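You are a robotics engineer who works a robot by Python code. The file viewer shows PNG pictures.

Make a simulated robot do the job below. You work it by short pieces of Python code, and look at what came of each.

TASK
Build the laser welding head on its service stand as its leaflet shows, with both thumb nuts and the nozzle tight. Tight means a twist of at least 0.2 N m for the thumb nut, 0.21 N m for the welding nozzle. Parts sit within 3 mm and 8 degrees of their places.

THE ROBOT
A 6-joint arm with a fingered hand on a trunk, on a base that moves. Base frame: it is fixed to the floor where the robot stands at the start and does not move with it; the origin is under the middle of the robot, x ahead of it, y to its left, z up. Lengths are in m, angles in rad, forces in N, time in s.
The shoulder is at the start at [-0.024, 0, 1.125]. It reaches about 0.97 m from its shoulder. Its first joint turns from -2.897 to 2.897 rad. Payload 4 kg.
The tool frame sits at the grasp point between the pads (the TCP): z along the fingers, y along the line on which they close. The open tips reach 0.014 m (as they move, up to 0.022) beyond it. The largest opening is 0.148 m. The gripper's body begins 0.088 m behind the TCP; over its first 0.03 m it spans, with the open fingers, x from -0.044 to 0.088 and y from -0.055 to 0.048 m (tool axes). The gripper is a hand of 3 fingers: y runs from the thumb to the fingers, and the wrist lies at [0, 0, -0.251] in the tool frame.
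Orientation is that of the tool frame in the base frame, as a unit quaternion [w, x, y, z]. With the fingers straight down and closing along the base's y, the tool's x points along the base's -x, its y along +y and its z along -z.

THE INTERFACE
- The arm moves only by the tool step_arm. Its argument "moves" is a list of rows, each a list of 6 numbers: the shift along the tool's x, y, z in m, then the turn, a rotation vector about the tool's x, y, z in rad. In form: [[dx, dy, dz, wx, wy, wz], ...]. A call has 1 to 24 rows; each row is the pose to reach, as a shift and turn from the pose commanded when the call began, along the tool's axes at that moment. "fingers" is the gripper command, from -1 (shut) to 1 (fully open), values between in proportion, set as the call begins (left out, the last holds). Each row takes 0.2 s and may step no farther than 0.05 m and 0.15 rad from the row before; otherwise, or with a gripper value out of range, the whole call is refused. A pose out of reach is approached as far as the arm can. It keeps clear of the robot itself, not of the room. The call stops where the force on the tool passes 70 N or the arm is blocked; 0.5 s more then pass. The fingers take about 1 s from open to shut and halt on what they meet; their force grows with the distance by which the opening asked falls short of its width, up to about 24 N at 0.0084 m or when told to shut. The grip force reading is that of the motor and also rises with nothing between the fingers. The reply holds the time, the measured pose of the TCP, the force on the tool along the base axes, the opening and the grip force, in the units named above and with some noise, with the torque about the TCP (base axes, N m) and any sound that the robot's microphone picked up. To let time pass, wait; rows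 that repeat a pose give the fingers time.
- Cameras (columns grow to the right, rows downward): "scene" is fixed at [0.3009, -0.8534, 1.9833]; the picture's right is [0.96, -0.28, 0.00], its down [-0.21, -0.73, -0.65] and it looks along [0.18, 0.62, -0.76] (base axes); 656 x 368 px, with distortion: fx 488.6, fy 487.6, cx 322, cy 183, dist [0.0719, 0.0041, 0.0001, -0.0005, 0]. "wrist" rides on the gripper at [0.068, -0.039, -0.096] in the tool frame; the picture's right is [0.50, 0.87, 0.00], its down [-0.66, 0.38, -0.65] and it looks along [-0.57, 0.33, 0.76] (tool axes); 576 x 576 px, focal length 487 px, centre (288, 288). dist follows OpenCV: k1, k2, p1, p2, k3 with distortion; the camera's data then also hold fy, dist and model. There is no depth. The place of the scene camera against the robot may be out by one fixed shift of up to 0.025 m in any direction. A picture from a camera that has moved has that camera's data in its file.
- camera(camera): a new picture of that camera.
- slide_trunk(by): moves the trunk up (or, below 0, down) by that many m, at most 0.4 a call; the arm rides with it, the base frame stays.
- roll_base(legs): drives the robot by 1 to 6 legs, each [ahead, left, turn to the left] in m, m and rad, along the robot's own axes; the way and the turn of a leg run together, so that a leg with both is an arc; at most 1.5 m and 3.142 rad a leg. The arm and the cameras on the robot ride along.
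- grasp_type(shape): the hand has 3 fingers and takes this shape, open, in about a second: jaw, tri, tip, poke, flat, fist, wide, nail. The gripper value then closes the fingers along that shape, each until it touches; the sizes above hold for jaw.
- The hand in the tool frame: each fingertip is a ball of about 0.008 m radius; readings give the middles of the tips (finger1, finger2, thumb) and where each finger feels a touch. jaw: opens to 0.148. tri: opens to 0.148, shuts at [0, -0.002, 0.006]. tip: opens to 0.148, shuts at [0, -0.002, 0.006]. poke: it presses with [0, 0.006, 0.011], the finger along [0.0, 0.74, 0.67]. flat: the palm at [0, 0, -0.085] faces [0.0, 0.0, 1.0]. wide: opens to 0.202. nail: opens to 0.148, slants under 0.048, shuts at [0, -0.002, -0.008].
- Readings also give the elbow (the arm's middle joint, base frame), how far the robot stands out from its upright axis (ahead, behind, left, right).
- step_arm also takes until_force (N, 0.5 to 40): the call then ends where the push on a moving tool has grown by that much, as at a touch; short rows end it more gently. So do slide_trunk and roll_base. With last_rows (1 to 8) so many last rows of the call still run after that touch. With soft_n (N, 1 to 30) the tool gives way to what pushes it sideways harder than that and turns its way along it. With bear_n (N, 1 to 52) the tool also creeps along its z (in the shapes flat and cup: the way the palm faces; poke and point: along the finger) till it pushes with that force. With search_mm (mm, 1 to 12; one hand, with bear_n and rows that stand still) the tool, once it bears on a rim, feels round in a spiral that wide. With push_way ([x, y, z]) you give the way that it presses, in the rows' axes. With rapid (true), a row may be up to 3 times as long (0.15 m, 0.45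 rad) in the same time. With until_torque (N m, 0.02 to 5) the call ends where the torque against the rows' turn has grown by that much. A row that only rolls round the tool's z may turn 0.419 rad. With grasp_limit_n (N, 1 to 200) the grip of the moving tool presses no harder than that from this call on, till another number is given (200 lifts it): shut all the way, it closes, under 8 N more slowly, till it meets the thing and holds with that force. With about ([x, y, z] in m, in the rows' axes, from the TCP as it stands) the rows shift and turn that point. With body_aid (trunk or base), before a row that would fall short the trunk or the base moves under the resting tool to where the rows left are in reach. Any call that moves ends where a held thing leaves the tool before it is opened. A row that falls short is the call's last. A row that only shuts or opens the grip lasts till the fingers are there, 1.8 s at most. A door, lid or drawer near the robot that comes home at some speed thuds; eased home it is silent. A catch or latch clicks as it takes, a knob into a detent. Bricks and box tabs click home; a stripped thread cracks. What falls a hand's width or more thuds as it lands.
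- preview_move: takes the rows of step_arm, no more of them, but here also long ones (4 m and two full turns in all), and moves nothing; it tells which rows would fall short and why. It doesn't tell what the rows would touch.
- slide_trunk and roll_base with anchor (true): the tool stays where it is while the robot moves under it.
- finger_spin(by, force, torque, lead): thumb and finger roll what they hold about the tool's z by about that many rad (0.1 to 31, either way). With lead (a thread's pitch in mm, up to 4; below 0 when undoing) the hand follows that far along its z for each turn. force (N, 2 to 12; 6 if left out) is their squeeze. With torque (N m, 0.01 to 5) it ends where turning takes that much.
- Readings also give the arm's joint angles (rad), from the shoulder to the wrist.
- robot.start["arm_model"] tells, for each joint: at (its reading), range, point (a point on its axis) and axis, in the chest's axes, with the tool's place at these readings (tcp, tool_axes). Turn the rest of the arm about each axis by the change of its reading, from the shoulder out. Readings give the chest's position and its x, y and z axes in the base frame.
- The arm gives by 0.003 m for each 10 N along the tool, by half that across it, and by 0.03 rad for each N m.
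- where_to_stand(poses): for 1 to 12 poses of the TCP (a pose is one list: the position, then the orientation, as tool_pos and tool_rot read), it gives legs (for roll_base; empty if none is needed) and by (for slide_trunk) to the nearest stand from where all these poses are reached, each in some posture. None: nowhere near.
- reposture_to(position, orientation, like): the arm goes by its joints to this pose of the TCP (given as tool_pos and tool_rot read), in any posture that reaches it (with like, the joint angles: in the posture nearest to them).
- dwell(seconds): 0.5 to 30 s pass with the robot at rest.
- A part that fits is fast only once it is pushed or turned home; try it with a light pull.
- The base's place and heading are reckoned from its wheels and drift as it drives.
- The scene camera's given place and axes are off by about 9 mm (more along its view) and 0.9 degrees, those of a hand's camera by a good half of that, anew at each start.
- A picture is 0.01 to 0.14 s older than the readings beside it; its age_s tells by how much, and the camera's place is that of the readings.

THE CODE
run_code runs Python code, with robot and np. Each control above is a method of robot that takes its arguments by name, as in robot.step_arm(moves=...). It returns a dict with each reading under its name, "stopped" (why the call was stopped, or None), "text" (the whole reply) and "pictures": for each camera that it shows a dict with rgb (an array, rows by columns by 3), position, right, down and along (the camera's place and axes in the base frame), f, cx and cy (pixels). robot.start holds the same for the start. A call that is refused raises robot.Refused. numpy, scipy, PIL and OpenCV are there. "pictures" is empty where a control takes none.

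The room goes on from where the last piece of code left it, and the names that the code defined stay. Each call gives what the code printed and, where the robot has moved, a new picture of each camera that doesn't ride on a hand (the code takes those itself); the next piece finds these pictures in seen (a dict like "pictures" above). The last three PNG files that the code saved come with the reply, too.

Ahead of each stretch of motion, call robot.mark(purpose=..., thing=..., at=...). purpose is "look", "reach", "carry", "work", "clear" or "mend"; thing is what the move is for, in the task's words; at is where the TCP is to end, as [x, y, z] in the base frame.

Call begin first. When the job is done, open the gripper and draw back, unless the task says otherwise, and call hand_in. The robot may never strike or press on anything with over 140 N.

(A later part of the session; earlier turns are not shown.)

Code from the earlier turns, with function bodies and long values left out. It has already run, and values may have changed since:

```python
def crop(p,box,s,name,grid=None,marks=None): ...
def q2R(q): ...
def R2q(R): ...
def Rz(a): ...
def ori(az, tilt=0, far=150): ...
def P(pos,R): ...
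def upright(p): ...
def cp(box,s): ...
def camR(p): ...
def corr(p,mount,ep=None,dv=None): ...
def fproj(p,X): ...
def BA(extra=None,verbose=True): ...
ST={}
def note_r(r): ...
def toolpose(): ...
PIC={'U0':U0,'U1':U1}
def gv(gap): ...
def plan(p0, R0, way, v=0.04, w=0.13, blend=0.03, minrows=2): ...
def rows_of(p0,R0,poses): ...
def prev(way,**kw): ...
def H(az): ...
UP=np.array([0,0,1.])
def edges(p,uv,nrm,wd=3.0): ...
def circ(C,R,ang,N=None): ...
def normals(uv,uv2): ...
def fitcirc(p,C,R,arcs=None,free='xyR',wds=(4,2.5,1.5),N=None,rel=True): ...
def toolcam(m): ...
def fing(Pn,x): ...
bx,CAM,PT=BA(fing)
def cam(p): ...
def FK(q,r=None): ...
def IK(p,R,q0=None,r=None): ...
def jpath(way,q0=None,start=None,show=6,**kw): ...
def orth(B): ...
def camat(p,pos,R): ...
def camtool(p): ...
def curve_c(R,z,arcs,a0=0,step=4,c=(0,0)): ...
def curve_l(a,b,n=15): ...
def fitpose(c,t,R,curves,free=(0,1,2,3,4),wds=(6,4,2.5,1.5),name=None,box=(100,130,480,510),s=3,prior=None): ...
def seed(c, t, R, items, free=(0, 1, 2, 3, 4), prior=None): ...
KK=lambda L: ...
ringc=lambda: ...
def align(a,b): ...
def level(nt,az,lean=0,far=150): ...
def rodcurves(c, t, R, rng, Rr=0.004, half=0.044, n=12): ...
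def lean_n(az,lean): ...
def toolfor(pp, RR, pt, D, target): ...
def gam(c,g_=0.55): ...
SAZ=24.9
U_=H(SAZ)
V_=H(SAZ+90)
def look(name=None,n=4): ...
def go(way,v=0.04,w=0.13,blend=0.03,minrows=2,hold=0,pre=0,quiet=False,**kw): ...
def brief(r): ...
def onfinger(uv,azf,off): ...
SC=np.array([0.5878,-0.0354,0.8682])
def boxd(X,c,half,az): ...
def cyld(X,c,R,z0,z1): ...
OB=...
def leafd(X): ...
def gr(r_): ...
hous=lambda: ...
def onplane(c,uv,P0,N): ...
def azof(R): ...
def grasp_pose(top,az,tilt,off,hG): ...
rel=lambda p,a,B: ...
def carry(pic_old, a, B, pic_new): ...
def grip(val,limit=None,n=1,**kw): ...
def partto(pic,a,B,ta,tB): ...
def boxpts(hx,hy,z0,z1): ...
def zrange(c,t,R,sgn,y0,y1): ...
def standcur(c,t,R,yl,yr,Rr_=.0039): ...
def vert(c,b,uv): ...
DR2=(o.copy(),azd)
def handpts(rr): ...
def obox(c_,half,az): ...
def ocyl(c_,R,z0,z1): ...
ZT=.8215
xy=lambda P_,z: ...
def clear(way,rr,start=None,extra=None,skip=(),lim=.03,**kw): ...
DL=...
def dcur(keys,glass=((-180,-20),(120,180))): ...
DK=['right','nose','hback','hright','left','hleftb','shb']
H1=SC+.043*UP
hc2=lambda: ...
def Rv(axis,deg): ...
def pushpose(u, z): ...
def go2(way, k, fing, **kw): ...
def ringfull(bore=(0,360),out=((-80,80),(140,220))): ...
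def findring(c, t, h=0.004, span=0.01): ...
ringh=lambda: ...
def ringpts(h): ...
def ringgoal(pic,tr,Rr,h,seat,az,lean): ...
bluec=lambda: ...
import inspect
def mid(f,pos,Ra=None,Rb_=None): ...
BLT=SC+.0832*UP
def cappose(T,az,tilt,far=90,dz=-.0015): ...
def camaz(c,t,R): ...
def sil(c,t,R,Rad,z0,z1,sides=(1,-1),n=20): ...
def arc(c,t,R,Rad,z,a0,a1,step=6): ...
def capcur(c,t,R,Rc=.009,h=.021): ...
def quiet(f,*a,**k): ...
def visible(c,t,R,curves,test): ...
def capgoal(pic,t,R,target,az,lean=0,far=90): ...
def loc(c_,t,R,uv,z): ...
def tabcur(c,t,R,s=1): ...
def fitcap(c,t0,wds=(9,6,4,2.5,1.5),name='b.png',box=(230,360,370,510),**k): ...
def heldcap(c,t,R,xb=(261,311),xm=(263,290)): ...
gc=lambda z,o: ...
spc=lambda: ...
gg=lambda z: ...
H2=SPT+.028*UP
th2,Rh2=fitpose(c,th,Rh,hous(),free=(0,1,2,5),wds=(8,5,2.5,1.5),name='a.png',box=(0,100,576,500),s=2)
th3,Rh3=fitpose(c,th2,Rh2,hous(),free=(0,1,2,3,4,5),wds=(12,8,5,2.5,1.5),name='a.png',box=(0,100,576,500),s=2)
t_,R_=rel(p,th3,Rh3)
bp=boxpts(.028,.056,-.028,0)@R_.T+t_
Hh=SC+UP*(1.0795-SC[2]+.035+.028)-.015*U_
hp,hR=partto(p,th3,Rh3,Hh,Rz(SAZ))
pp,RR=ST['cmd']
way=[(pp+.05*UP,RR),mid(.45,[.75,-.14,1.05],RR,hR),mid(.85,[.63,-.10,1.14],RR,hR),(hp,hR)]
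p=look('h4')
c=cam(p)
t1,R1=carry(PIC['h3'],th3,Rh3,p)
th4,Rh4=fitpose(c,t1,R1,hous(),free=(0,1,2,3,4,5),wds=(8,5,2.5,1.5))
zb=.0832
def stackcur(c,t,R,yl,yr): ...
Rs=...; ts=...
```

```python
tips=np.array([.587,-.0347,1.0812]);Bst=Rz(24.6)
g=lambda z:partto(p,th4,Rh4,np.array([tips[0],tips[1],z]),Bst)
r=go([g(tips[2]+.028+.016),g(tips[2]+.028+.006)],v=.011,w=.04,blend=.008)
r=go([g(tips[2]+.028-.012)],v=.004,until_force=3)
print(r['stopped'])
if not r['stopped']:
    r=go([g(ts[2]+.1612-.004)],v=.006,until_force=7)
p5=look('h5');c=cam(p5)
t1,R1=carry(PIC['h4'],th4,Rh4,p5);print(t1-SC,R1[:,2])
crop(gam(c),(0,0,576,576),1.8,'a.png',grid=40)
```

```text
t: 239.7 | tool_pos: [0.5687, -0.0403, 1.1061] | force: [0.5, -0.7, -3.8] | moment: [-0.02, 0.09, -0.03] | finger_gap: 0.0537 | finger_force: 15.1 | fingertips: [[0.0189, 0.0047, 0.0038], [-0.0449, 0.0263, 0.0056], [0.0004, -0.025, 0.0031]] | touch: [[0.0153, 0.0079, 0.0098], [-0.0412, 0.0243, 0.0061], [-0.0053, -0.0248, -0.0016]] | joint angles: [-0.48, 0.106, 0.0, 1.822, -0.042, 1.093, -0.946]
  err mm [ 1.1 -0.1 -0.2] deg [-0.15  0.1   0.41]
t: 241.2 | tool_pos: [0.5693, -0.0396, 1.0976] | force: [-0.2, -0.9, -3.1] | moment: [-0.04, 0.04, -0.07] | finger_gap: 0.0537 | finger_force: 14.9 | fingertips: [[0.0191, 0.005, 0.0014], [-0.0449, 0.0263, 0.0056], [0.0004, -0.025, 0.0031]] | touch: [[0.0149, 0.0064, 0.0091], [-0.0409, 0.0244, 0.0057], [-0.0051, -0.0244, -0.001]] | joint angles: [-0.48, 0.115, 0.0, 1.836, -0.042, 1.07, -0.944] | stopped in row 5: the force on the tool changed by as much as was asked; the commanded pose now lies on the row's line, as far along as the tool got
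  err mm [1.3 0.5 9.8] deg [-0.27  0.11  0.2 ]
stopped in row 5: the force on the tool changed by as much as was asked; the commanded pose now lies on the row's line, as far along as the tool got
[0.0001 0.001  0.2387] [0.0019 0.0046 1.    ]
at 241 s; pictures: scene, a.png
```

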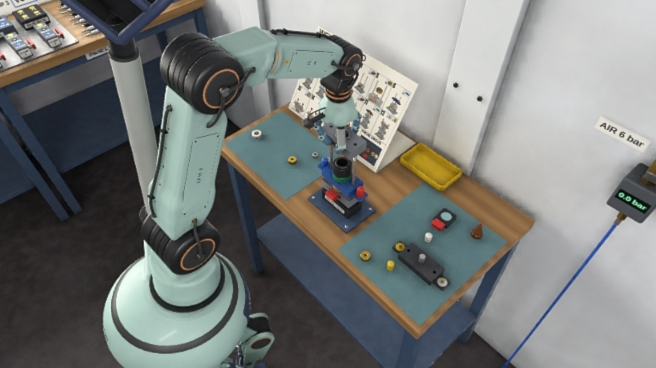

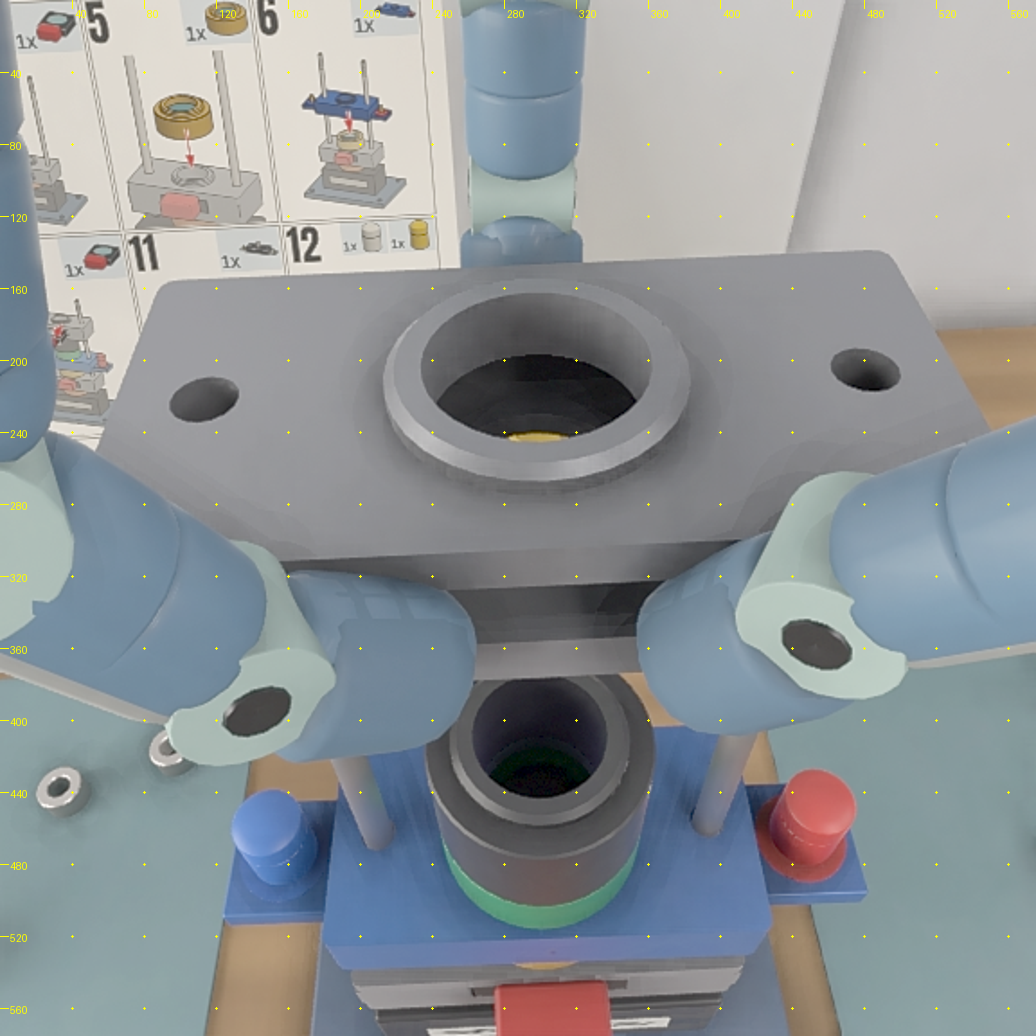

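```python
th5,Rh5=fitpose(c,t1,R1,hous(),free=(0,1,2,3,4,5),wds=(4,2.5,1.5))
print(rel(p5,th5,Rh5)[0],Rh5[:,2],azof(Rh5))
def stackcur(c,t,R,yl,yr):
    return [curve_l([-.028,.05,zb-.022],[-.028,-.05,zb-.022],30),curve_l([-.0277,.05,zb-.0003],[-.0277,-.05,zb-.0003],30),curve_l([-.024,.0558,zb],[.01,.0558,zb],12),curve_l([-.024,-.0558,zb],[.02,-.0558,zb],12),curve_l([.0277,-.033,zb],[.0277,-.04,zb],6)]
ts5,Rs5=fitpose(gam(c),SC,Rz(24),stackcur(c,SC,Rz(SAZ),0,0),free=(0,1,2,5),wds=(6,4,2.5,1.5))
print('block',ts5,azof(Rs5))
tr5,Rr5=fitpose(gam(c),ts5,Rz(24.8),standcur(c,ts5,Rz(24.8),[(426,462)],[(412,455)]),free=(0,1,5),wds=(3,2,1.5),name='a.png',box=(130,360,490,560),s=3.2)
print('rods',tr5,azof(Rr5))
tsp,_=fitpose(gam(c),ts5,Rs5,[curve_c(.0148,zb+.054,[(40,320)]),curve_c(.02,zb+.0525,[(130,230)])],free=(0,1),wds=(3,2,1.5));print('spacer',tsp)
print('housing bottom',th5-.028*Rh5[:,2])
```

```text
fit [ 0.5878 -0.0345  1.1069] rot [0.23 0.04 0.16] med 0.13 p80 0.28 sd [0.0001 0.     0.0001 0.0014 0.0023 0.0019]
[-0.0177  0.0086 -0.0092] [0.0042 0.0013 1.    ] 24.960074751654588
fit [ 0.5878 -0.0353  0.8698] rot [0.   0.   0.17] med 0.1 p80 0.2 sd [0.0001 0.0001 0.0002 0.0016]
block [ 0.5878 -0.0353  0.8698] 24.16796729694752
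fit [ 0.588  -0.0356  0.8698] rot [0.   0.   0.56] med 0.1 p80 0.22 sd [0.0001 0.0003 0.0123]
rods [ 0.588  -0.0356  0.8698] 25.361904083550577
fit [ 0.5877 -0.0347  0.8698] rot [0. 0. 0.] med 0.1 p80 0.18 sd [0. 0.]
spacer [ 0.5877 -0.0347  0.8698]
housing bottom [ 0.5877 -0.0345  1.0789]
at 241 s; pictures: a.png
```

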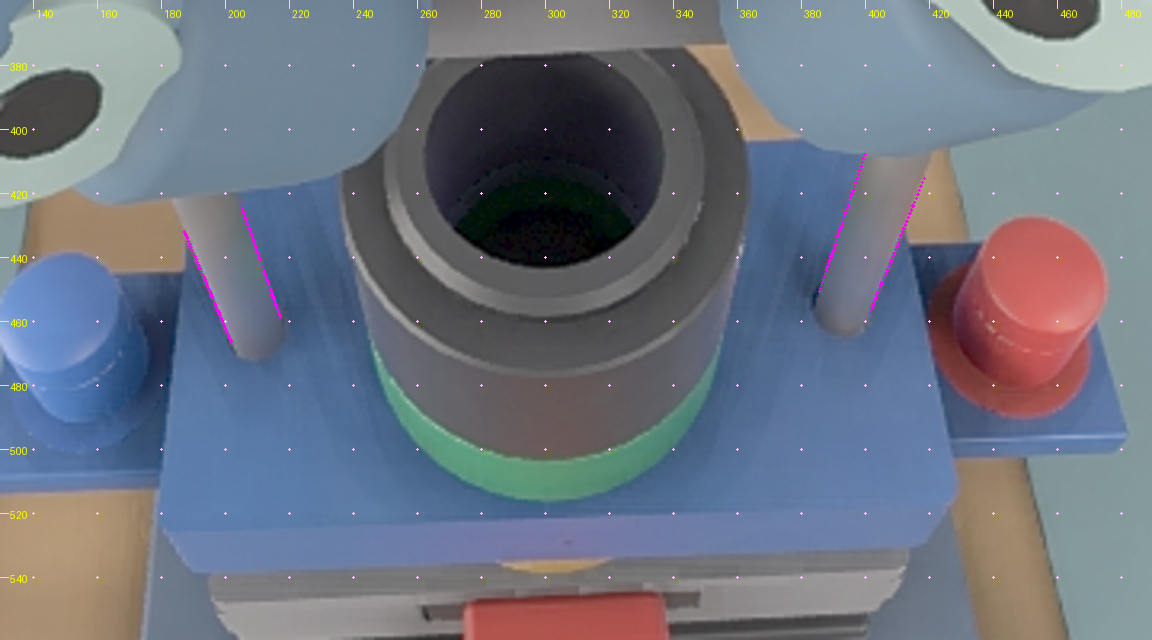

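```python
p=p5
cx=np.array([.5879,-.0353])
g=lambda z:partto(p,th5,Rh5,np.array([cx[0],cx[1],z]),Rz(24.8))
r=go([g(th5[2]+.0002),g(th5[2]-.012)],v=.002,blend=.0005,until_force=4)
print(r['stopped'])
if not r['stopped']:
    r=go([g(ts5[2]+.1612-.004)],v=.006,until_force=7)
p6=look('h6');c=cam(p6)
t1,R1=carry(PIC['h5'],th5,Rh5,p6);print(t1-SC,R1[:,2])
crop(gam(c),(0,0,576,576),1.8,'a.png',grid=40)
```

```text
t: 243.4 | tool_pos: [0.5686, -0.0403, 1.0861] | force: [-0.5, 0.4, -3.7] | moment: [-0.04, 0.07, -0.02] | finger_gap: 0.0536 | finger_force: 14.5 | fingertips: [[0.0192, 0.0053, 0.0034], [-0.0445, 0.0271, 0.0063], [0.0, -0.0238, 0.0032]] | touch: [[0.0164, 0.0087, 0.0091], [-0.0402, 0.0242, 0.0055], [-0.0049, -0.0239, -0.0023]] | joint angles: [-0.471, 0.126, 0.0, 1.862, -0.035, 1.031, -0.948]
  err mm [ 0.3 -0.1 -0.5] deg [ 0.46  0.17 -0.25]
None
t: 247.2 | tool_pos: [0.5701, -0.0395, 1.0211] | force: [-0.4, 0.4, -1.4] | moment: [-0.07, 0.03, -0.03] | finger_gap: 0.0535 | finger_force: 15.0 | fingertips: [[0.0192, 0.0053, 0.0034], [-0.0445, 0.0271, 0.0063], [-0.0003, -0.0247, 0.0033]] | touch: [[0.0155, 0.0078, 0.009], [-0.0398, 0.0241, 0.006], [-0.0063, -0.0255, -0.0007]] | joint angles: [-0.464, 0.211, 0.0, 1.948, -0.038, 0.857, -0.946] | stopped in row 13: the force on the tool changed by as much as was asked; the commanded pose now lies on the row's line, as far along as the tool got
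  err mm [0.8 0.9 2.8] deg [ 0.34  0.27 -0.29]
[0.0003 0.0002 0.1611] [ 0.0046 -0.006   1.    ]
at 247 s; pictures: scene, a.png
```

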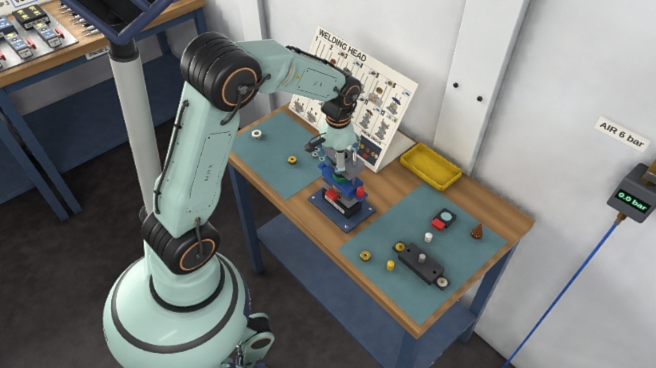

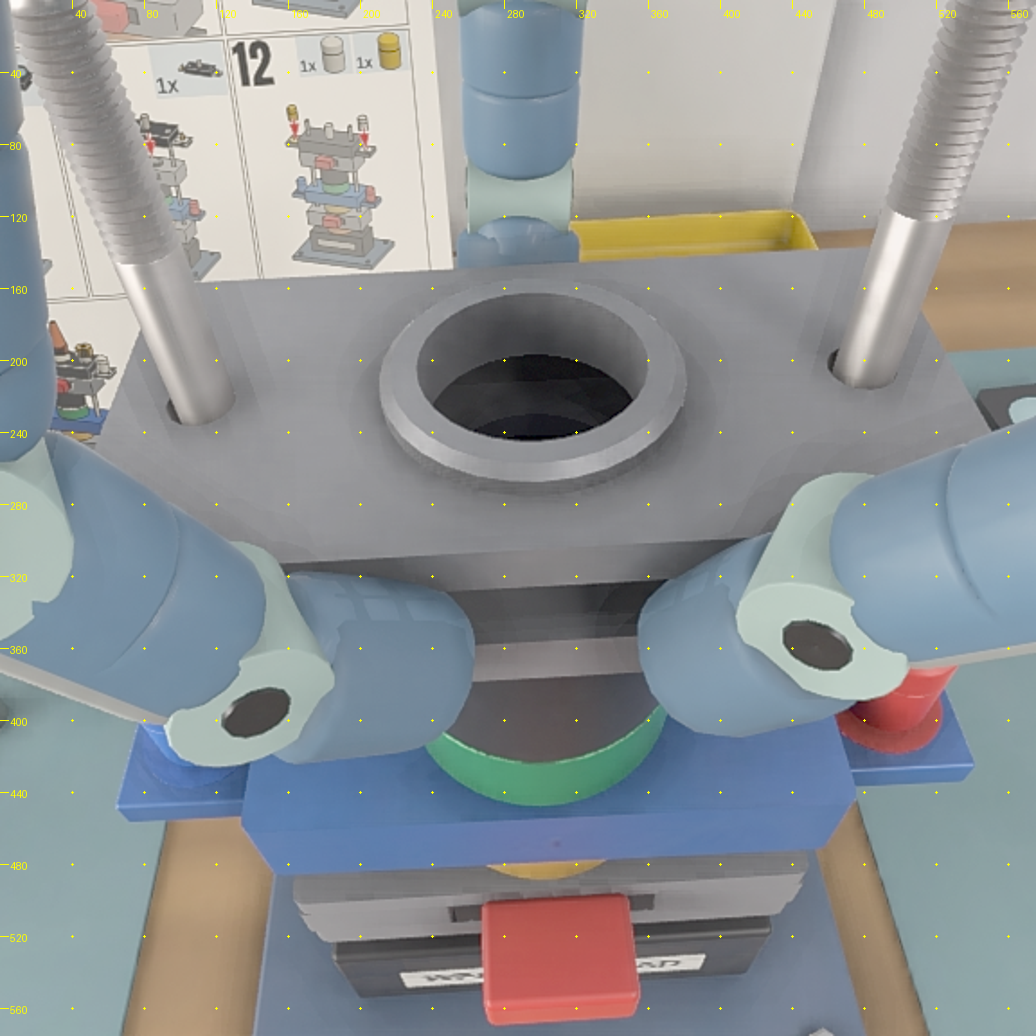

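```python
th6,Rh6=fitpose(c,t1,R1,[hous()[0],hous()[3],curve_l([.0277,.035,0],[.0277,.015,0],15),curve_l([.0277,-.04,0],[.0277,-.015,0],15),curve_l([-.0277,.02,0],[-.0277,-.02,0],20)],free=(0,1,2,3,4,5),wds=(4,2.5,1.5),prior=[.002,.002,.002,.01,.01,.01])
cur=[curve_l([-.028,.05,-.022],[-.028,-.05,-.022],40),curve_l([-.0277,.05,-.0003],[-.0277,-.05,-.0003],40),curve_l([-.026,.0558,0],[-.015,.0558,0],12),curve_l([-.026,-.0558,0],[-.005,-.0558,0],15)]
tb,Rb=fitpose(gam(c),BLT,Rz(24.2),cur,free=(0,1,2,5),wds=(6,4,2.5,1.5),name='a.png',box=(0,100,576,576),s=2)
print('housing top over blue',(Rb.T@(th6-tb)*1000).round(1),Rh6[:,2],azof(Rh6),azof(Rb))
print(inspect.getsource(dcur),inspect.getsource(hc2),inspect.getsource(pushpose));print(DK)
for k in ['d%d'%i for i in range(1,10)]:
    pp_,RR_=camtool(PIC[k]);print(k,pp_.round(4),(Rz(SAZ).T@(pp_-H1)*1000).round(1),PIC[k]['tips'].round(4).tolist(),RR_[:,2].round(3))
```

```text
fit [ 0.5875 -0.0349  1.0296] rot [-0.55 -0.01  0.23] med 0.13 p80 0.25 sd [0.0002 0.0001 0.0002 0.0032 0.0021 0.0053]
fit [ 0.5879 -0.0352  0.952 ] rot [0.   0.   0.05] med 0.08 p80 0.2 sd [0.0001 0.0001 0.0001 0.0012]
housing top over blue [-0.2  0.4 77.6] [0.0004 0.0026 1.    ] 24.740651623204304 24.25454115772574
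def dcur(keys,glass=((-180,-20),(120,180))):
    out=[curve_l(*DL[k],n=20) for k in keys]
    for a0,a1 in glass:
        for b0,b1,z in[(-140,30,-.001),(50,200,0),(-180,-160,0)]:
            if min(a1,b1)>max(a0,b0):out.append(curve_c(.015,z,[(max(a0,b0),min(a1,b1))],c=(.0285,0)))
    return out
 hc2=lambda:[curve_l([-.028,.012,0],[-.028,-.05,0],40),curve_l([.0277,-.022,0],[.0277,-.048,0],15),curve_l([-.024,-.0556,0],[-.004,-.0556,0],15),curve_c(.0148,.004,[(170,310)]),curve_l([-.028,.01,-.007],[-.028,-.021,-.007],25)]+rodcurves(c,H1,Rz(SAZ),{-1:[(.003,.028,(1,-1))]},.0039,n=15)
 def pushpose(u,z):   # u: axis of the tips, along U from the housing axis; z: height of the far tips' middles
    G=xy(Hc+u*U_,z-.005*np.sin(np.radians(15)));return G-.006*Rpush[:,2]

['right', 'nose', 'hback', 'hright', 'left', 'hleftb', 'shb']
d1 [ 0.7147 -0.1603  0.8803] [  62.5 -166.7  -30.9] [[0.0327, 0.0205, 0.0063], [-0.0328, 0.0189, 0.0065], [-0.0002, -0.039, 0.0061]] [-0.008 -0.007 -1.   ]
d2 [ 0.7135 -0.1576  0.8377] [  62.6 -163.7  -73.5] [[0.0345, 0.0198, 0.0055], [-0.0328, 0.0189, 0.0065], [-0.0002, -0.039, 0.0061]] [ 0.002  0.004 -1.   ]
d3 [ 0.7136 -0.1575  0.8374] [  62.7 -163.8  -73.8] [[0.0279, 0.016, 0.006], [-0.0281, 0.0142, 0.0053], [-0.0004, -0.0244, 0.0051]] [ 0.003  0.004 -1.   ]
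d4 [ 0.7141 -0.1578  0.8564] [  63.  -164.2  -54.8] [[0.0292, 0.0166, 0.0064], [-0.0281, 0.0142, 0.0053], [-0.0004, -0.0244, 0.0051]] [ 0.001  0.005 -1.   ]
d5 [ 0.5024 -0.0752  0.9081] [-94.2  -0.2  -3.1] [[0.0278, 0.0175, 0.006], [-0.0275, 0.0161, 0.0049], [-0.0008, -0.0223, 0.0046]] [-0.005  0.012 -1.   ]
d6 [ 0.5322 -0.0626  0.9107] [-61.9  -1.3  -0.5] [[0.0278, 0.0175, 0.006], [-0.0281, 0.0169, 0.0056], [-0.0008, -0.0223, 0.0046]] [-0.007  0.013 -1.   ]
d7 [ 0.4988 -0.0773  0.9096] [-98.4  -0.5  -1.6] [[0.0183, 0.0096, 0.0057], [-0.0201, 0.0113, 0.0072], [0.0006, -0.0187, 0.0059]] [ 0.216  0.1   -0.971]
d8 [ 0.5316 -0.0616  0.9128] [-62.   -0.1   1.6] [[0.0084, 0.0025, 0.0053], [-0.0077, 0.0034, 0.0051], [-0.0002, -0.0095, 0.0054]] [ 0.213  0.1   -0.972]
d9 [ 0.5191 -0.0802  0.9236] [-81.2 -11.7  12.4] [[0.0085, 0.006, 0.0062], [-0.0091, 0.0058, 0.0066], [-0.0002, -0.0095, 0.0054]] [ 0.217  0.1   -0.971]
at 247 s; pictures: a.png
```

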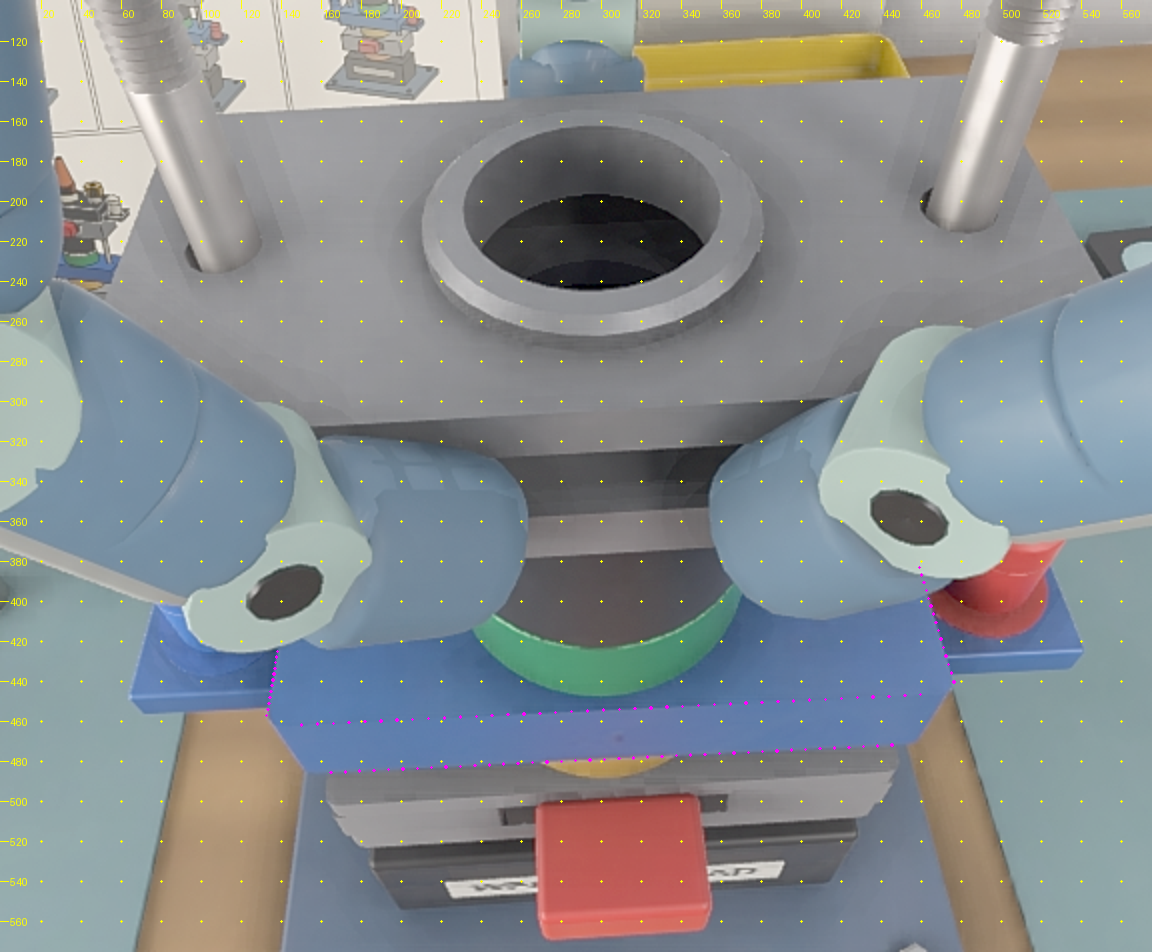

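```python
H2=BLT+.078*UP
OB['h2']=obox(H2-.014*UP,(.028,.0556,.014),SAZ);OB['h2C']=ocyl(H2,.02,H2[2],H2[2]+.004)
print(DL)
p0,R0=ST['cmd']
def drpose(sh,az,back=.0046): return np.array([sh[0],sh[1],sh[2]+.0045])-back*H(az),ori(az,0,90)
D2=DR2[0].copy();D2[2]=.8332
a,B=drpose(D2,DR2[1]);hv=a+.045*UP-.004*H(DR2[1])
w1=[(p0+.03*UP,R0),(p0+.088*UP-.004*U_,R0)]
w2=[(p0+.098*UP-.09*V_+.01*U_,ori(SAZ-15,0,150)),(hv+.09*UP+[-.045,.005,0],ori(DR2[1]+8,0,90)),(hv,B)]
jpath(w1+w2);clear(w1,.059,lim=.02);clear(w2,.059,start=w1[-1],lim=.04);clear([(a,B)],.038,start=(hv,B),lim=.04)
```

```text
{'right': ([0.018, -0.0225, 0], [0.043, -0.0225, 0]), 'nose': ([0.051, -0.017, 0], [0.051, 0.017, 0]), 'left': ([0.028, 0.0225, 0], [0.043, 0.0225, 0]), 'leftb': (array([ 0.002 ,  0.0225, -0.0114]), array([ 0.025 ,  0.0225, -0.0114])), 'shb': ([0, 0.017, -0.0108], [0, 0.022, -0.0108]), 'hback': (array([-0.0003, -0.012 ,  0.0045]), array([-0.0003,  0.012 ,  0.0045])), 'hright': (array([-0.003 , -0.016 ,  0.0045]), array([-0.018 , -0.016 ,  0.0045])), 'hleftb': (array([-0.003 ,  0.0154, -0.0105]), array([-0.018 ,  0.0154, -0.0105])), 'hendb': (array([-0.0215, -0.01  , -0.01  ]), array([-0.0215,  0.011 , -0.01  ]))}
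rows 15 bad 0 min|j5| 0.86 max step [0.08 0.09 0.   0.1  0.   0.09 0.07] end [-0.08  0.91  0.    1.08 -0.01  1.02 -0.43]
clear {'spS': (11, 'f20', 0.0), 'spC': (14, 'f20', 0.0), 'h2': (4, 'f20', 0.0), 'h2C': (12, 'f20', 1.25)}
clear {'rodL': (38, 'f10', 1.25), 'rodR': (0, 'f10', 4.5), 'whitecap': (25, 'th0', 13.0), 'noz': (25, 'f20', 13.0), 'h2': (27, 'f10', 5.75)}
clear {'whitecap': (4, 'th0', 2.0), 'noz': (27, 'f21', 2.0), 'dr2': (1, 'f20', 2.0), 'dr2h': (14, 'th0', 2.0)}
at 247 s; pictures: none, as the robot has not moved
```

```python
w2=[(p0+.10*UP-.135*V_+.03*U_,ori(SAZ-20,0,150)),(hv+.10*UP+[-.04,-.0,0],ori(DR2[1]+8,0,90)),(hv,B)]
jpath(w1+w2);clear(w2,.059,start=w1[-1],lim=.04)
robot.mark(purpose='clear',thing='second grey housing',at=w1[-1][0].tolist())
r=grip(gr(.059),limit=200)
r=go(w1,v=.026,blend=.01)
pq=look('h7')
robot.mark(purpose='reach',thing='second drawer',at=a.tolist())
r=go(w2,v=.038,w=.14,fingers=gr(.038))
p=look('e1');c=cam(p)
crop(gam(cam(pq)),(0,0,576,576),1.6,'b.png',grid=40)
Rd=Rz(DR2[1])
crop(gam(c),(0,0,576,576),1.8,'a.png',grid=40,marks=fproj(c,np.vstack([k[0] for k in dcur(DK,((-180,180),))])@Rd.T+D2))
```

```text
rows 15 bad 0 min|j5| 0.86 max step [0.08 0.1  0.   0.09 0.   0.09 0.08] end [-0.08  0.91  0.    1.08 -0.01  1.02 -0.43]
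clear {'rodL': (36, 'f10', 1.5), 'rodR': (23, 'f10', 3.75), 'whitecap': (25, 'th0', 13.0), 'noz': (25, 'f20', 13.0)}
t: 248.7 | tool_pos: [0.5687, -0.041, 1.0186] | force: [-0.1, 0.2, 0.0] | mean force: [-0.13, -0.14, 0.21] | moment: [-0.02, 0.01, 0.02] | finger_gap: 0.1061 | finger_force: 0.1 | fingertips: [[0.0514, 0.029, 0.0059], [-0.0534, 0.0298, 0.0059], [0.001, -0.0598, 0.005]] | joint angles: [-0.464, 0.211, 0.0, 1.951, -0.038, 0.853, -0.946]
t: 250.2 | tool_pos: [0.5634, -0.0422, 1.1079] | force: [-0.3, -0.6, 0.0] | moment: [0.01, -0.01, 0.02] | finger_gap: 0.1029 | finger_force: 0.1 | fingertips: [[0.0514, 0.029, 0.0059], [-0.0514, 0.0298, 0.0062], [0.001, -0.0598, 0.005]] | joint angles: [-0.478, 0.089, 0.0, 1.841, -0.035, 1.086, -0.941]
  err mm [-1.7  0.2 -0.5] deg [ 0.2  -0.17  0.06]
t: 253.4 | tool_pos: [0.8275, -0.1882, 0.8844] | force: [0.8, 0.1, -0.4] | moment: [-0.03, -0.03, 0.0] | finger_gap: 0.0598 | finger_force: 0.0 | fingertips: [[0.0332, 0.02, 0.0056], [-0.0326, 0.0194, 0.0057], [0.0001, -0.0378, 0.0057]] | joint angles: [-0.077, 0.918, 0.0, 1.058, -0.019, 1.035, -0.431]
  err mm [ 2.3 -0.6  0.9] deg [-0.38  0.07  0.43]
at 253 s; pictures: scene, b.png, a.png
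```

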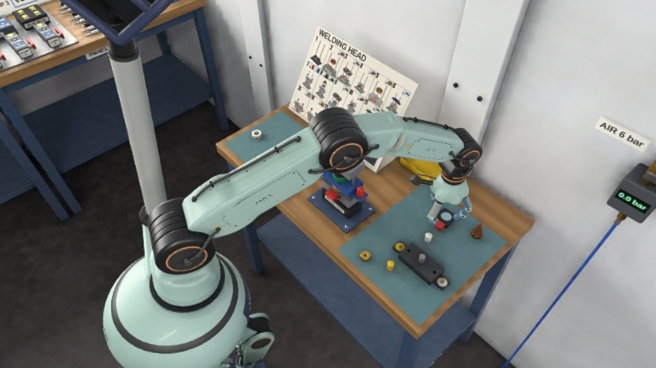

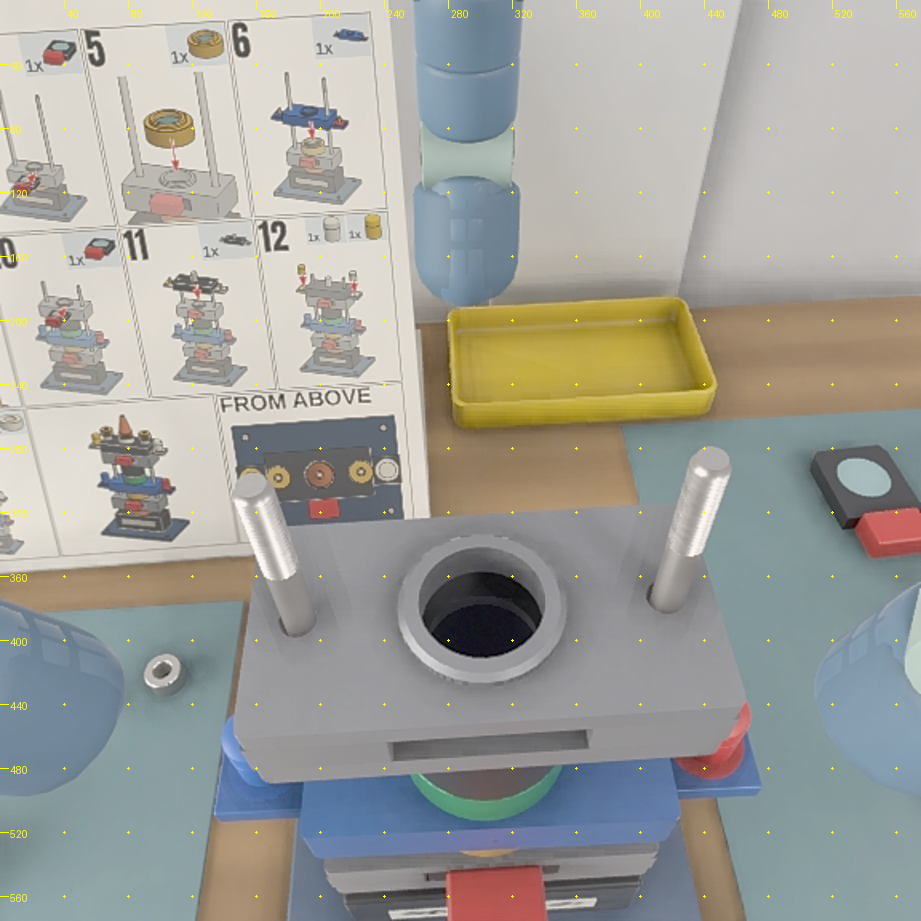

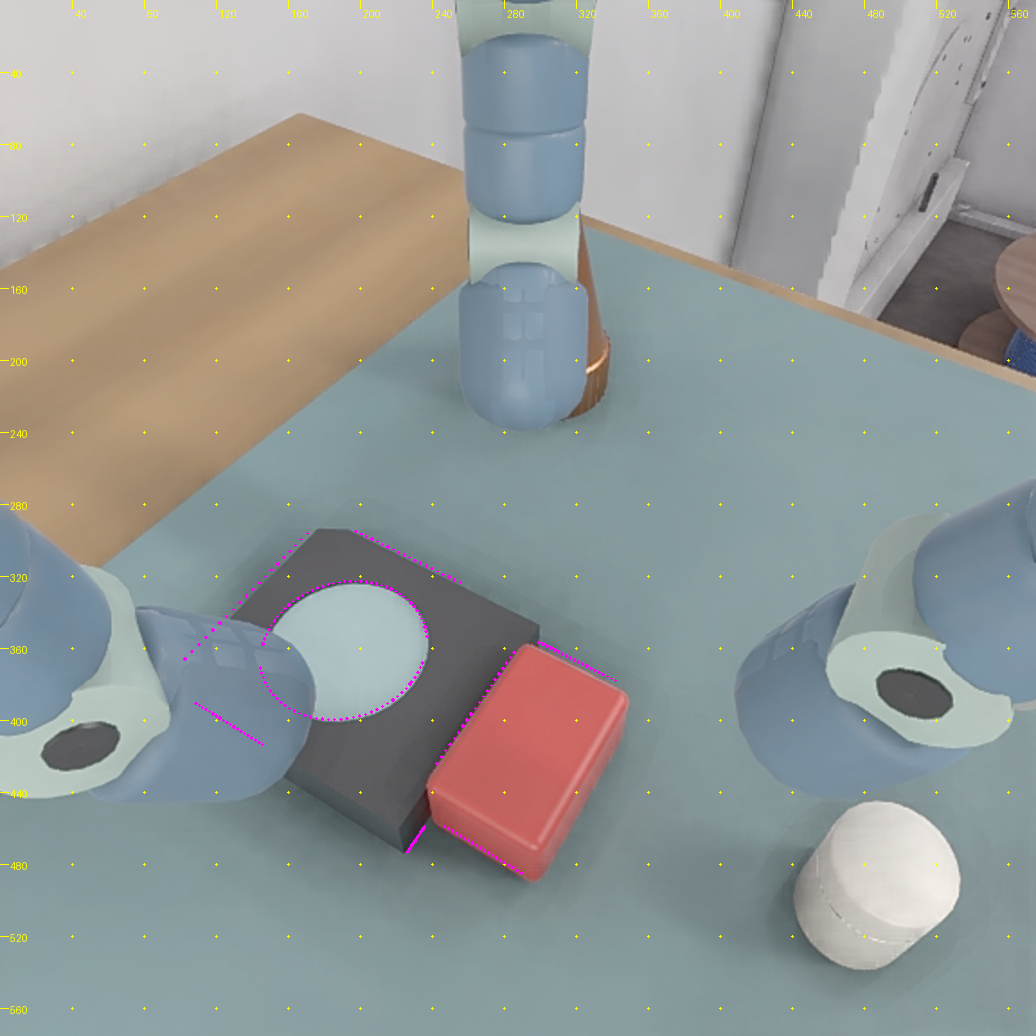

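```python
def nofinger(x,y): return not(x<180 and 330<y<450 and (x<150 or y>345))
cur=visible(c,D2,Rd,dcur(['right','nose','hback','hright','hleftb','shb','leftb'],((-180,180),)),nofinger)
td,Rd=fitpose(gam(c),D2,Rd,cur,free=(0,1,2,5),wds=(5,3,2,1.5),name='a.png',box=(90,270,390,510),s=3.5)
print(td-D2,azof(Rd))
tw=fitcap(c,xy(PT['whitecap'],ZT),box=(420,420,560,560))
print(tw-xy(PT['whitecap'],ZT))
OB['whitecap']=ocyl(tw,.009,tw[2],tw[2]+.0225)
a,B=drpose(td,azof(Rd));print(a)
OB['dr2']=obox(td+Rd@[.0255,0,-.0055],(.0255,.0225,.0055),azof(Rd))
clear([(a+.02*UP+.003*H(azof(Rd)),B),(a,B)],.038)
```

```text
fit [ 0.833  -0.1847  0.8313] rot [ 0.    0.   -0.88] med 0.18 p80 0.31 sd [0.0001 0.     0.0002 0.0014]
[ 0.0003 -0.     -0.0019] 28.19480134518515
fit [ 0.7782 -0.2228  0.8215] rot [0. 0. 0.] med 0.2 p80 0.49 sd [0.     0.0001]
fit [ 0.7782 -0.2235  0.8203] rot [0. 0. 0.] med 0.1 p80 0.16 sd [0.     0.0001 0.0003]
[-0.0003  0.     -0.0012]
[ 0.8289 -0.1869  0.8358]
clear {'whitecap': (4, 'th0', 2.0), 'noz': (26, 'f21', 2.0), 'dr2': (1, 'f10', 2.0), 'dr2h': (13, 'th0', 1.75)}
at 253 s; pictures: a.png, b.png
```

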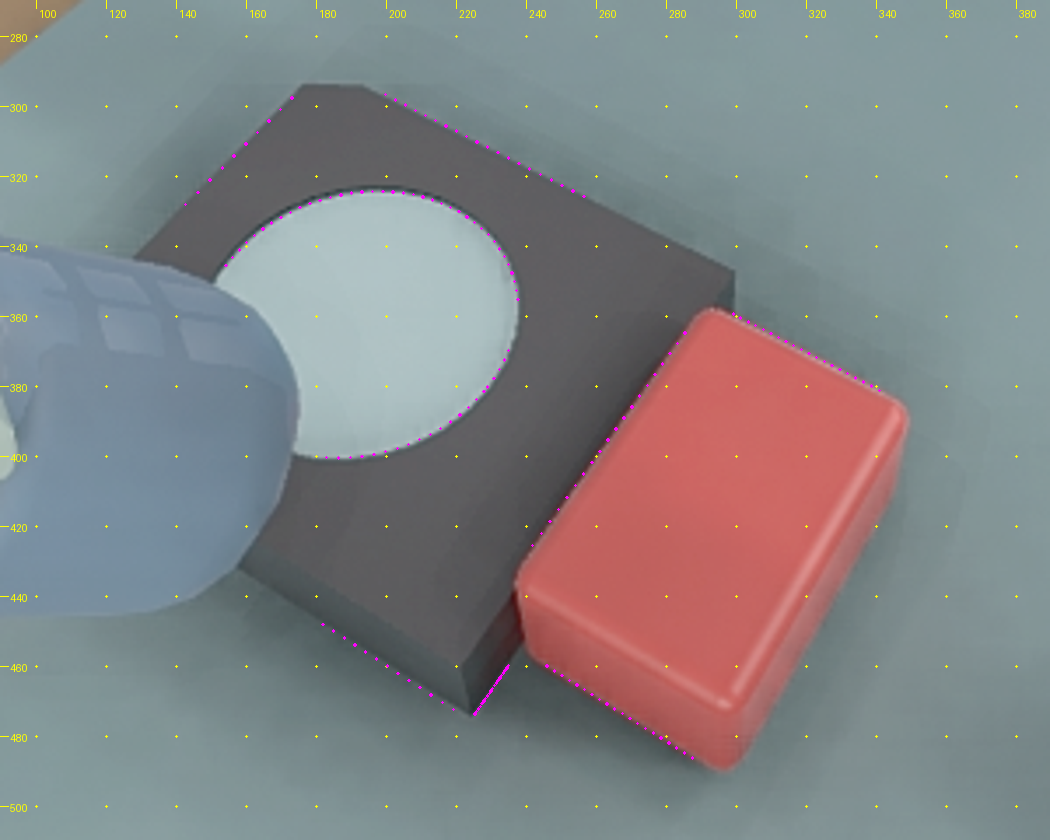

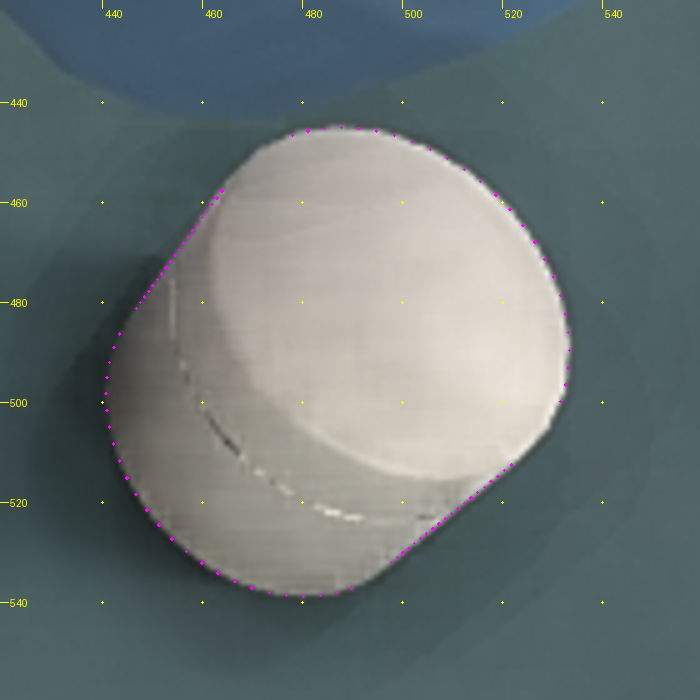

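```python
a,B=drpose(td+.0007*UP,azof(Rd),.004)
r=go([(a+.02*UP+.003*H(azof(Rd)),B)],v=.016)
r=go([(a,B)],v=.005,until_force=2.5)
p=look('e2');c=cam(p)
cur=visible(c,td,Rd,dcur(['right','nose','hback','hright','hleftb','shb','left'],((-180,180),)),lambda x,y: not(x<185 and y>325))
td2,Rd2=fitpose(gam(c),td,Rd,cur,free=(0,1,2,5),wds=(5,3,2,1.5),name='a.png',box=(0,120,576,520),s=2)
print(rel(p,td2,Rd2)[0],B.T@(td-a),azof(Rd2))
```

```text
t: 254.1 | tool_pos: [0.832, -0.184, 0.858] | force: [0.1, -0.6, 0.1] | moment: [0.01, -0.01, 0.02] | finger_gap: 0.0598 | finger_force: 0.2 | fingertips: [[0.0332, 0.02, 0.0056], [-0.0326, 0.0194, 0.0057], [0.0001, -0.0378, 0.0057]] | joint angles: [-0.08, 0.974, 0.0, 1.023, -0.005, 1.012, -0.405]
  err mm [-0.2  1.1  1.6] deg [ 0.34 -0.02 -0.47]
t: 255.6 | tool_pos: [0.8304, -0.1854, 0.8377] | force: [-0.1, 0.1, 0.1] | moment: [0.01, 0.01, -0.01] | finger_gap: 0.0598 | finger_force: 0.0 | fingertips: [[0.0332, 0.02, 0.0056], [-0.0326, 0.0194, 0.0057], [0.0001, -0.0378, 0.0057]] | joint angles: [-0.079, 1.0, 0.0, 1.031, -0.003, 0.976, -0.408]
  err mm [0.9 1.5 1.1] deg [ 0.57 -0.01 -0.48]
fit [ 0.8321 -0.1847  0.832 ] rot [ 0.    0.   -0.13] med 0.18 p80 0.34 sd [0.0001 0.     0.0001 0.0015]
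[-0.0004  0.0027  0.0055] [-0.      0.004   0.0052] 28.06118363021161
at 256 s; pictures: scene, a.png
```

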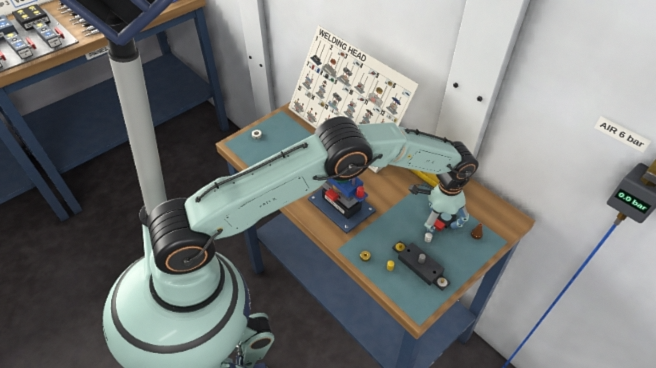

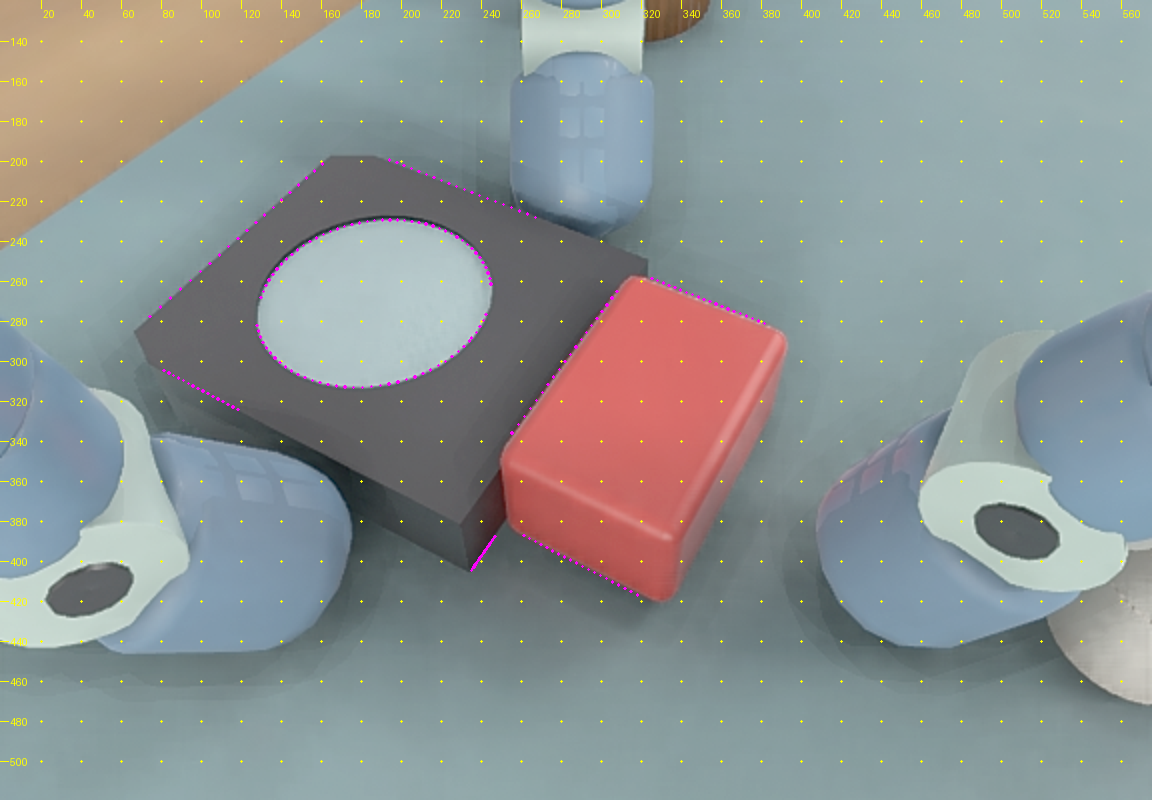

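```python
pp,RR=ST['cmd']
r=go([(pp-.0008*UP-.0008*H(28),RR)],minrows=1)
r=grip(-1,limit=6)
p=look('e3');c=cam(p)
def heldvis(x,y): return not(x<205 and y>312) and not(x>335 and y>290) and not(250<x<330 and y<235)
def fitdr(c,t,R,wds=(6,4,2.5,1.5),name='a.png',free=(0,1,2,3,4,5),prior=[.003,.003,.002,.03,.03,.05]):
    cur=visible(c,t,R,dcur(['right','nose','hback','hright','hleftb','shb','left'],((-180,180),)),heldvis)
    return fitpose(gam(c),t,R,cur,free=free,wds=wds,name=name,box=(0,120,576,520),s=2,prior=prior)
td3,Rd3=fitdr(c,td2,Rd2,wds=(10,6,4,2.5,1.5))
print(rel(p,td3,Rd3)[0],azof(Rd3),Rd3[:,2])
```

```text
t: 256.1 | tool_pos: [0.829, -0.1848, 0.8373] | force: [0.2, -0.3, -0.3] | moment: [0.01, -0.01, 0.0] | finger_gap: 0.0598 | finger_force: 0.0 | fingertips: [[0.0332, 0.02, 0.0056], [-0.0326, 0.0194, 0.0057], [0.0001, -0.0378, 0.0057]] | joint angles: [-0.077, 0.997, 0.0, 1.04, -0.003, 0.969, -0.408]
  err mm [0.8 0.6 0.6] deg [-0.11 -0.16 -0.03]
t: 258.0 | tool_pos: [0.8288, -0.1848, 0.837] | force: [-1.0, -0.2, 0.9] | mean force: [-0.05, -0.14, 0.29] | moment: [-0.02, 0.01, 0.03] | finger_gap: 0.0414 | finger_force: 5.8 | fingertips: [[0.0289, 0.0161, 0.0061], [-0.0276, 0.0146, 0.0059], [-0.0005, -0.0238, 0.0053]] | touch: [[0.0226, 0.0165, 0.0059], [-0.0222, 0.0145, 0.0056], [0.0007, -0.0173, 0.0048]] | joint angles: [-0.077, 0.997, 0.0, 1.04, -0.003, 0.969, -0.408]
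fit [ 0.8342 -0.1832  0.8323] rot [-0.39 -0.4  -0.27] med 0.14 p80 0.27 sd [0.0001 0.0001 0.0002 0.0029 0.0019 0.0017]
[-0.0002  0.0054  0.0051] 27.79412884454787 [-0.0093  0.0028  1.    ]
at 258 s; pictures: scene, a.png
```

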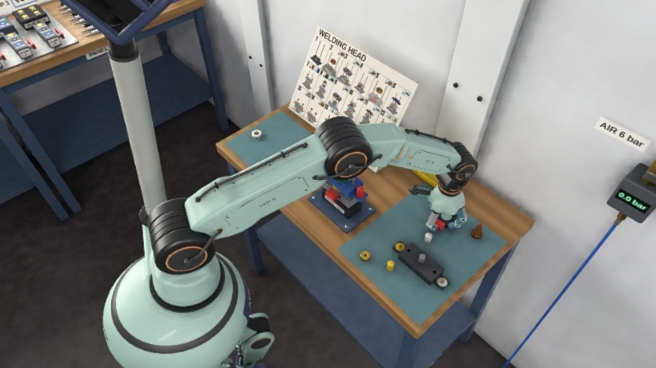

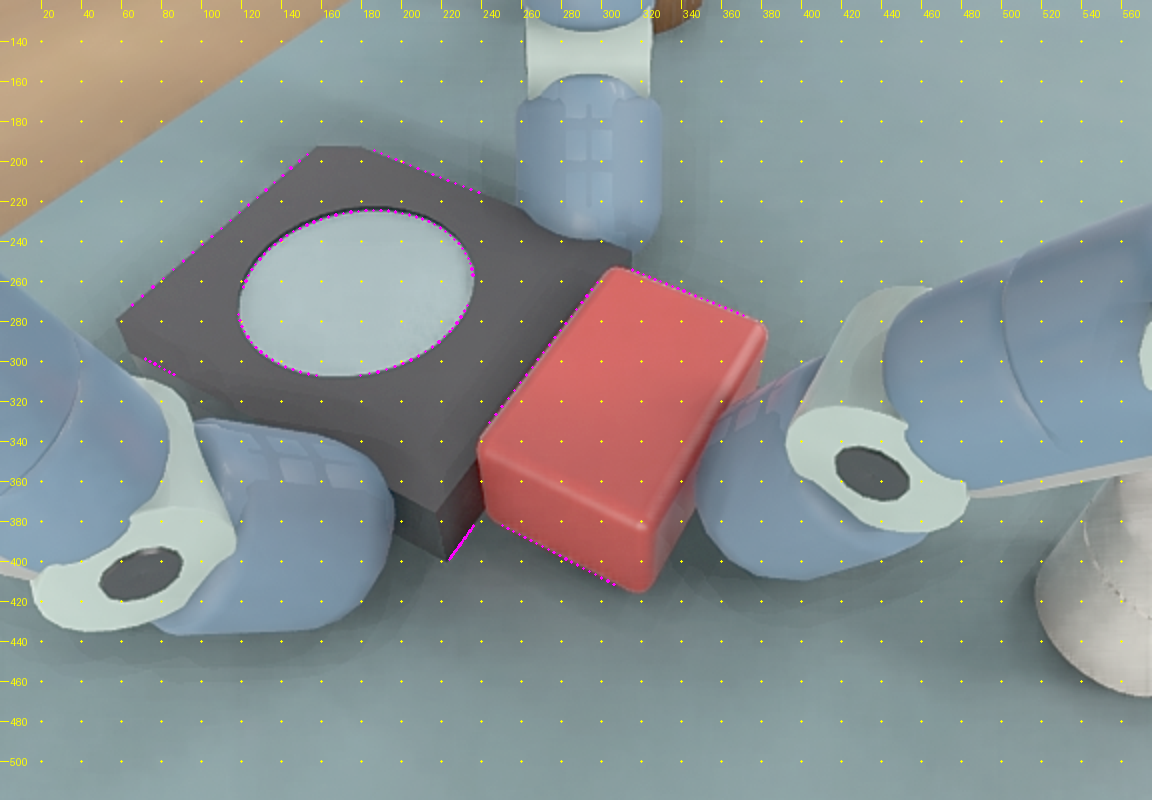

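```python
OB.pop('dr2',None);OB.pop('dr2h',None)
t_,R_=rel(p,td3,Rd3);dp=np.vstack([boxpts(.0255,.0225,-.011,0)+[.0255,0,0],boxpts(.0105,.0155,-.0105,.0045)-[.0105,0,0]])@R_.T+t_
hp,hR=partto(p,td3,Rd3,H2-.0075*UP-.092*U_,Rz(24.7))
pp,RR=ST['cmd']
way=[(pp+.05*UP,RR),(SC+.02*U_-.19*V_+.125*UP,hR),(SC-.105*U_-.11*V_+.16*UP,hR),(hp-.012*U_-.025*V_,hR),(hp,hR)]
jpath(way);clear(way,[.033,.031,.024],extra=dp,lim=.04)
robot.mark(purpose='carry',thing='second drawer',at=(hp+.036*U_).tolist())
r=go(way,v=.04,w=.12)
p=look('e4');c=cam(p)
t1,R1=carry(PIC['e3'],td3,Rd3,p)
td4,Rd4=fitdr(c,t1,R1,wds=(10,6,4,2.5,1.5),name='b.png')
print(rel(p,td4,Rd4)[0],azof(Rd4),Rd4[:,2])
hcur=lambda t,R:[curve_l([-.028,.012,0],[-.028,-.05,0],40),curve_l([.0277,-.022,0],[.0277,-.048,0],15),curve_l([-.024,-.0556,0],[-.004,-.0556,0],15),curve_c(.0148,.004,[(170,310)]),curve_l([-.028,.01,-.007],[-.028,-.021,-.007],25)]+rodcurves(c,t,R,{-1:[(.003,.022,(1,-1))]},.0039,n=15)
crop(gam(c),(0,0,576,576),1.8,'a.png',grid=40,marks=fproj(c,np.vstack([k[0] for k in hcur(H2,Rz(24.7))])@Rz(24.7).T+H2))
```

```text
rows 14 bad 0 min|j5| 0.8 max step [0.11 0.12 0.   0.16 0.02 0.04 0.13] end [-0.48  0.03  0.    2.19 -0.07  0.81  0.09]
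clear {'whitecap': (15, 'th0', 0.0), 'noz': (29, 'f21', 0.0), 'spS': (18, 'part', 14.0), 'spC': (22, 'part', 14.0), 'h2': (13, 'part', 14.0), 'h2C': (22, 'part', 14.0)}
t: 261.3 | tool_pos: [0.4979, -0.0779, 1.0264] | force: [-0.1, 0.0, -0.1] | moment: [-0.01, -0.01, -0.02] | finger_gap: 0.0419 | finger_force: 6.2 | fingertips: [[0.0291, 0.0172, 0.0048], [-0.0278, 0.0159, 0.0061], [0.0003, -0.0217, 0.005]] | touch: [[0.0231, 0.0165, 0.0054], [-0.0212, 0.0158, 0.0065], [-0.0002, -0.016, 0.0048]] | joint angles: [-0.48, 0.028, 0.0, 2.194, -0.08, 0.805, 0.098]
  err mm [-0.8 -1.2 -0.9] deg [-0.44 -0.05  0.14]
fit [ 0.5045 -0.0749  1.0208] rot [ 0.03  0.5  -0.38] med 0.13 p80 0.3 sd [0.0002 0.0001 0.0002 0.003  0.0025 0.0019]
[-0.0003  0.0064  0.0051] 24.451370356689832 [0.0073 0.0108 0.9999]
at 261 s; pictures: scene, b.png, a.png
```

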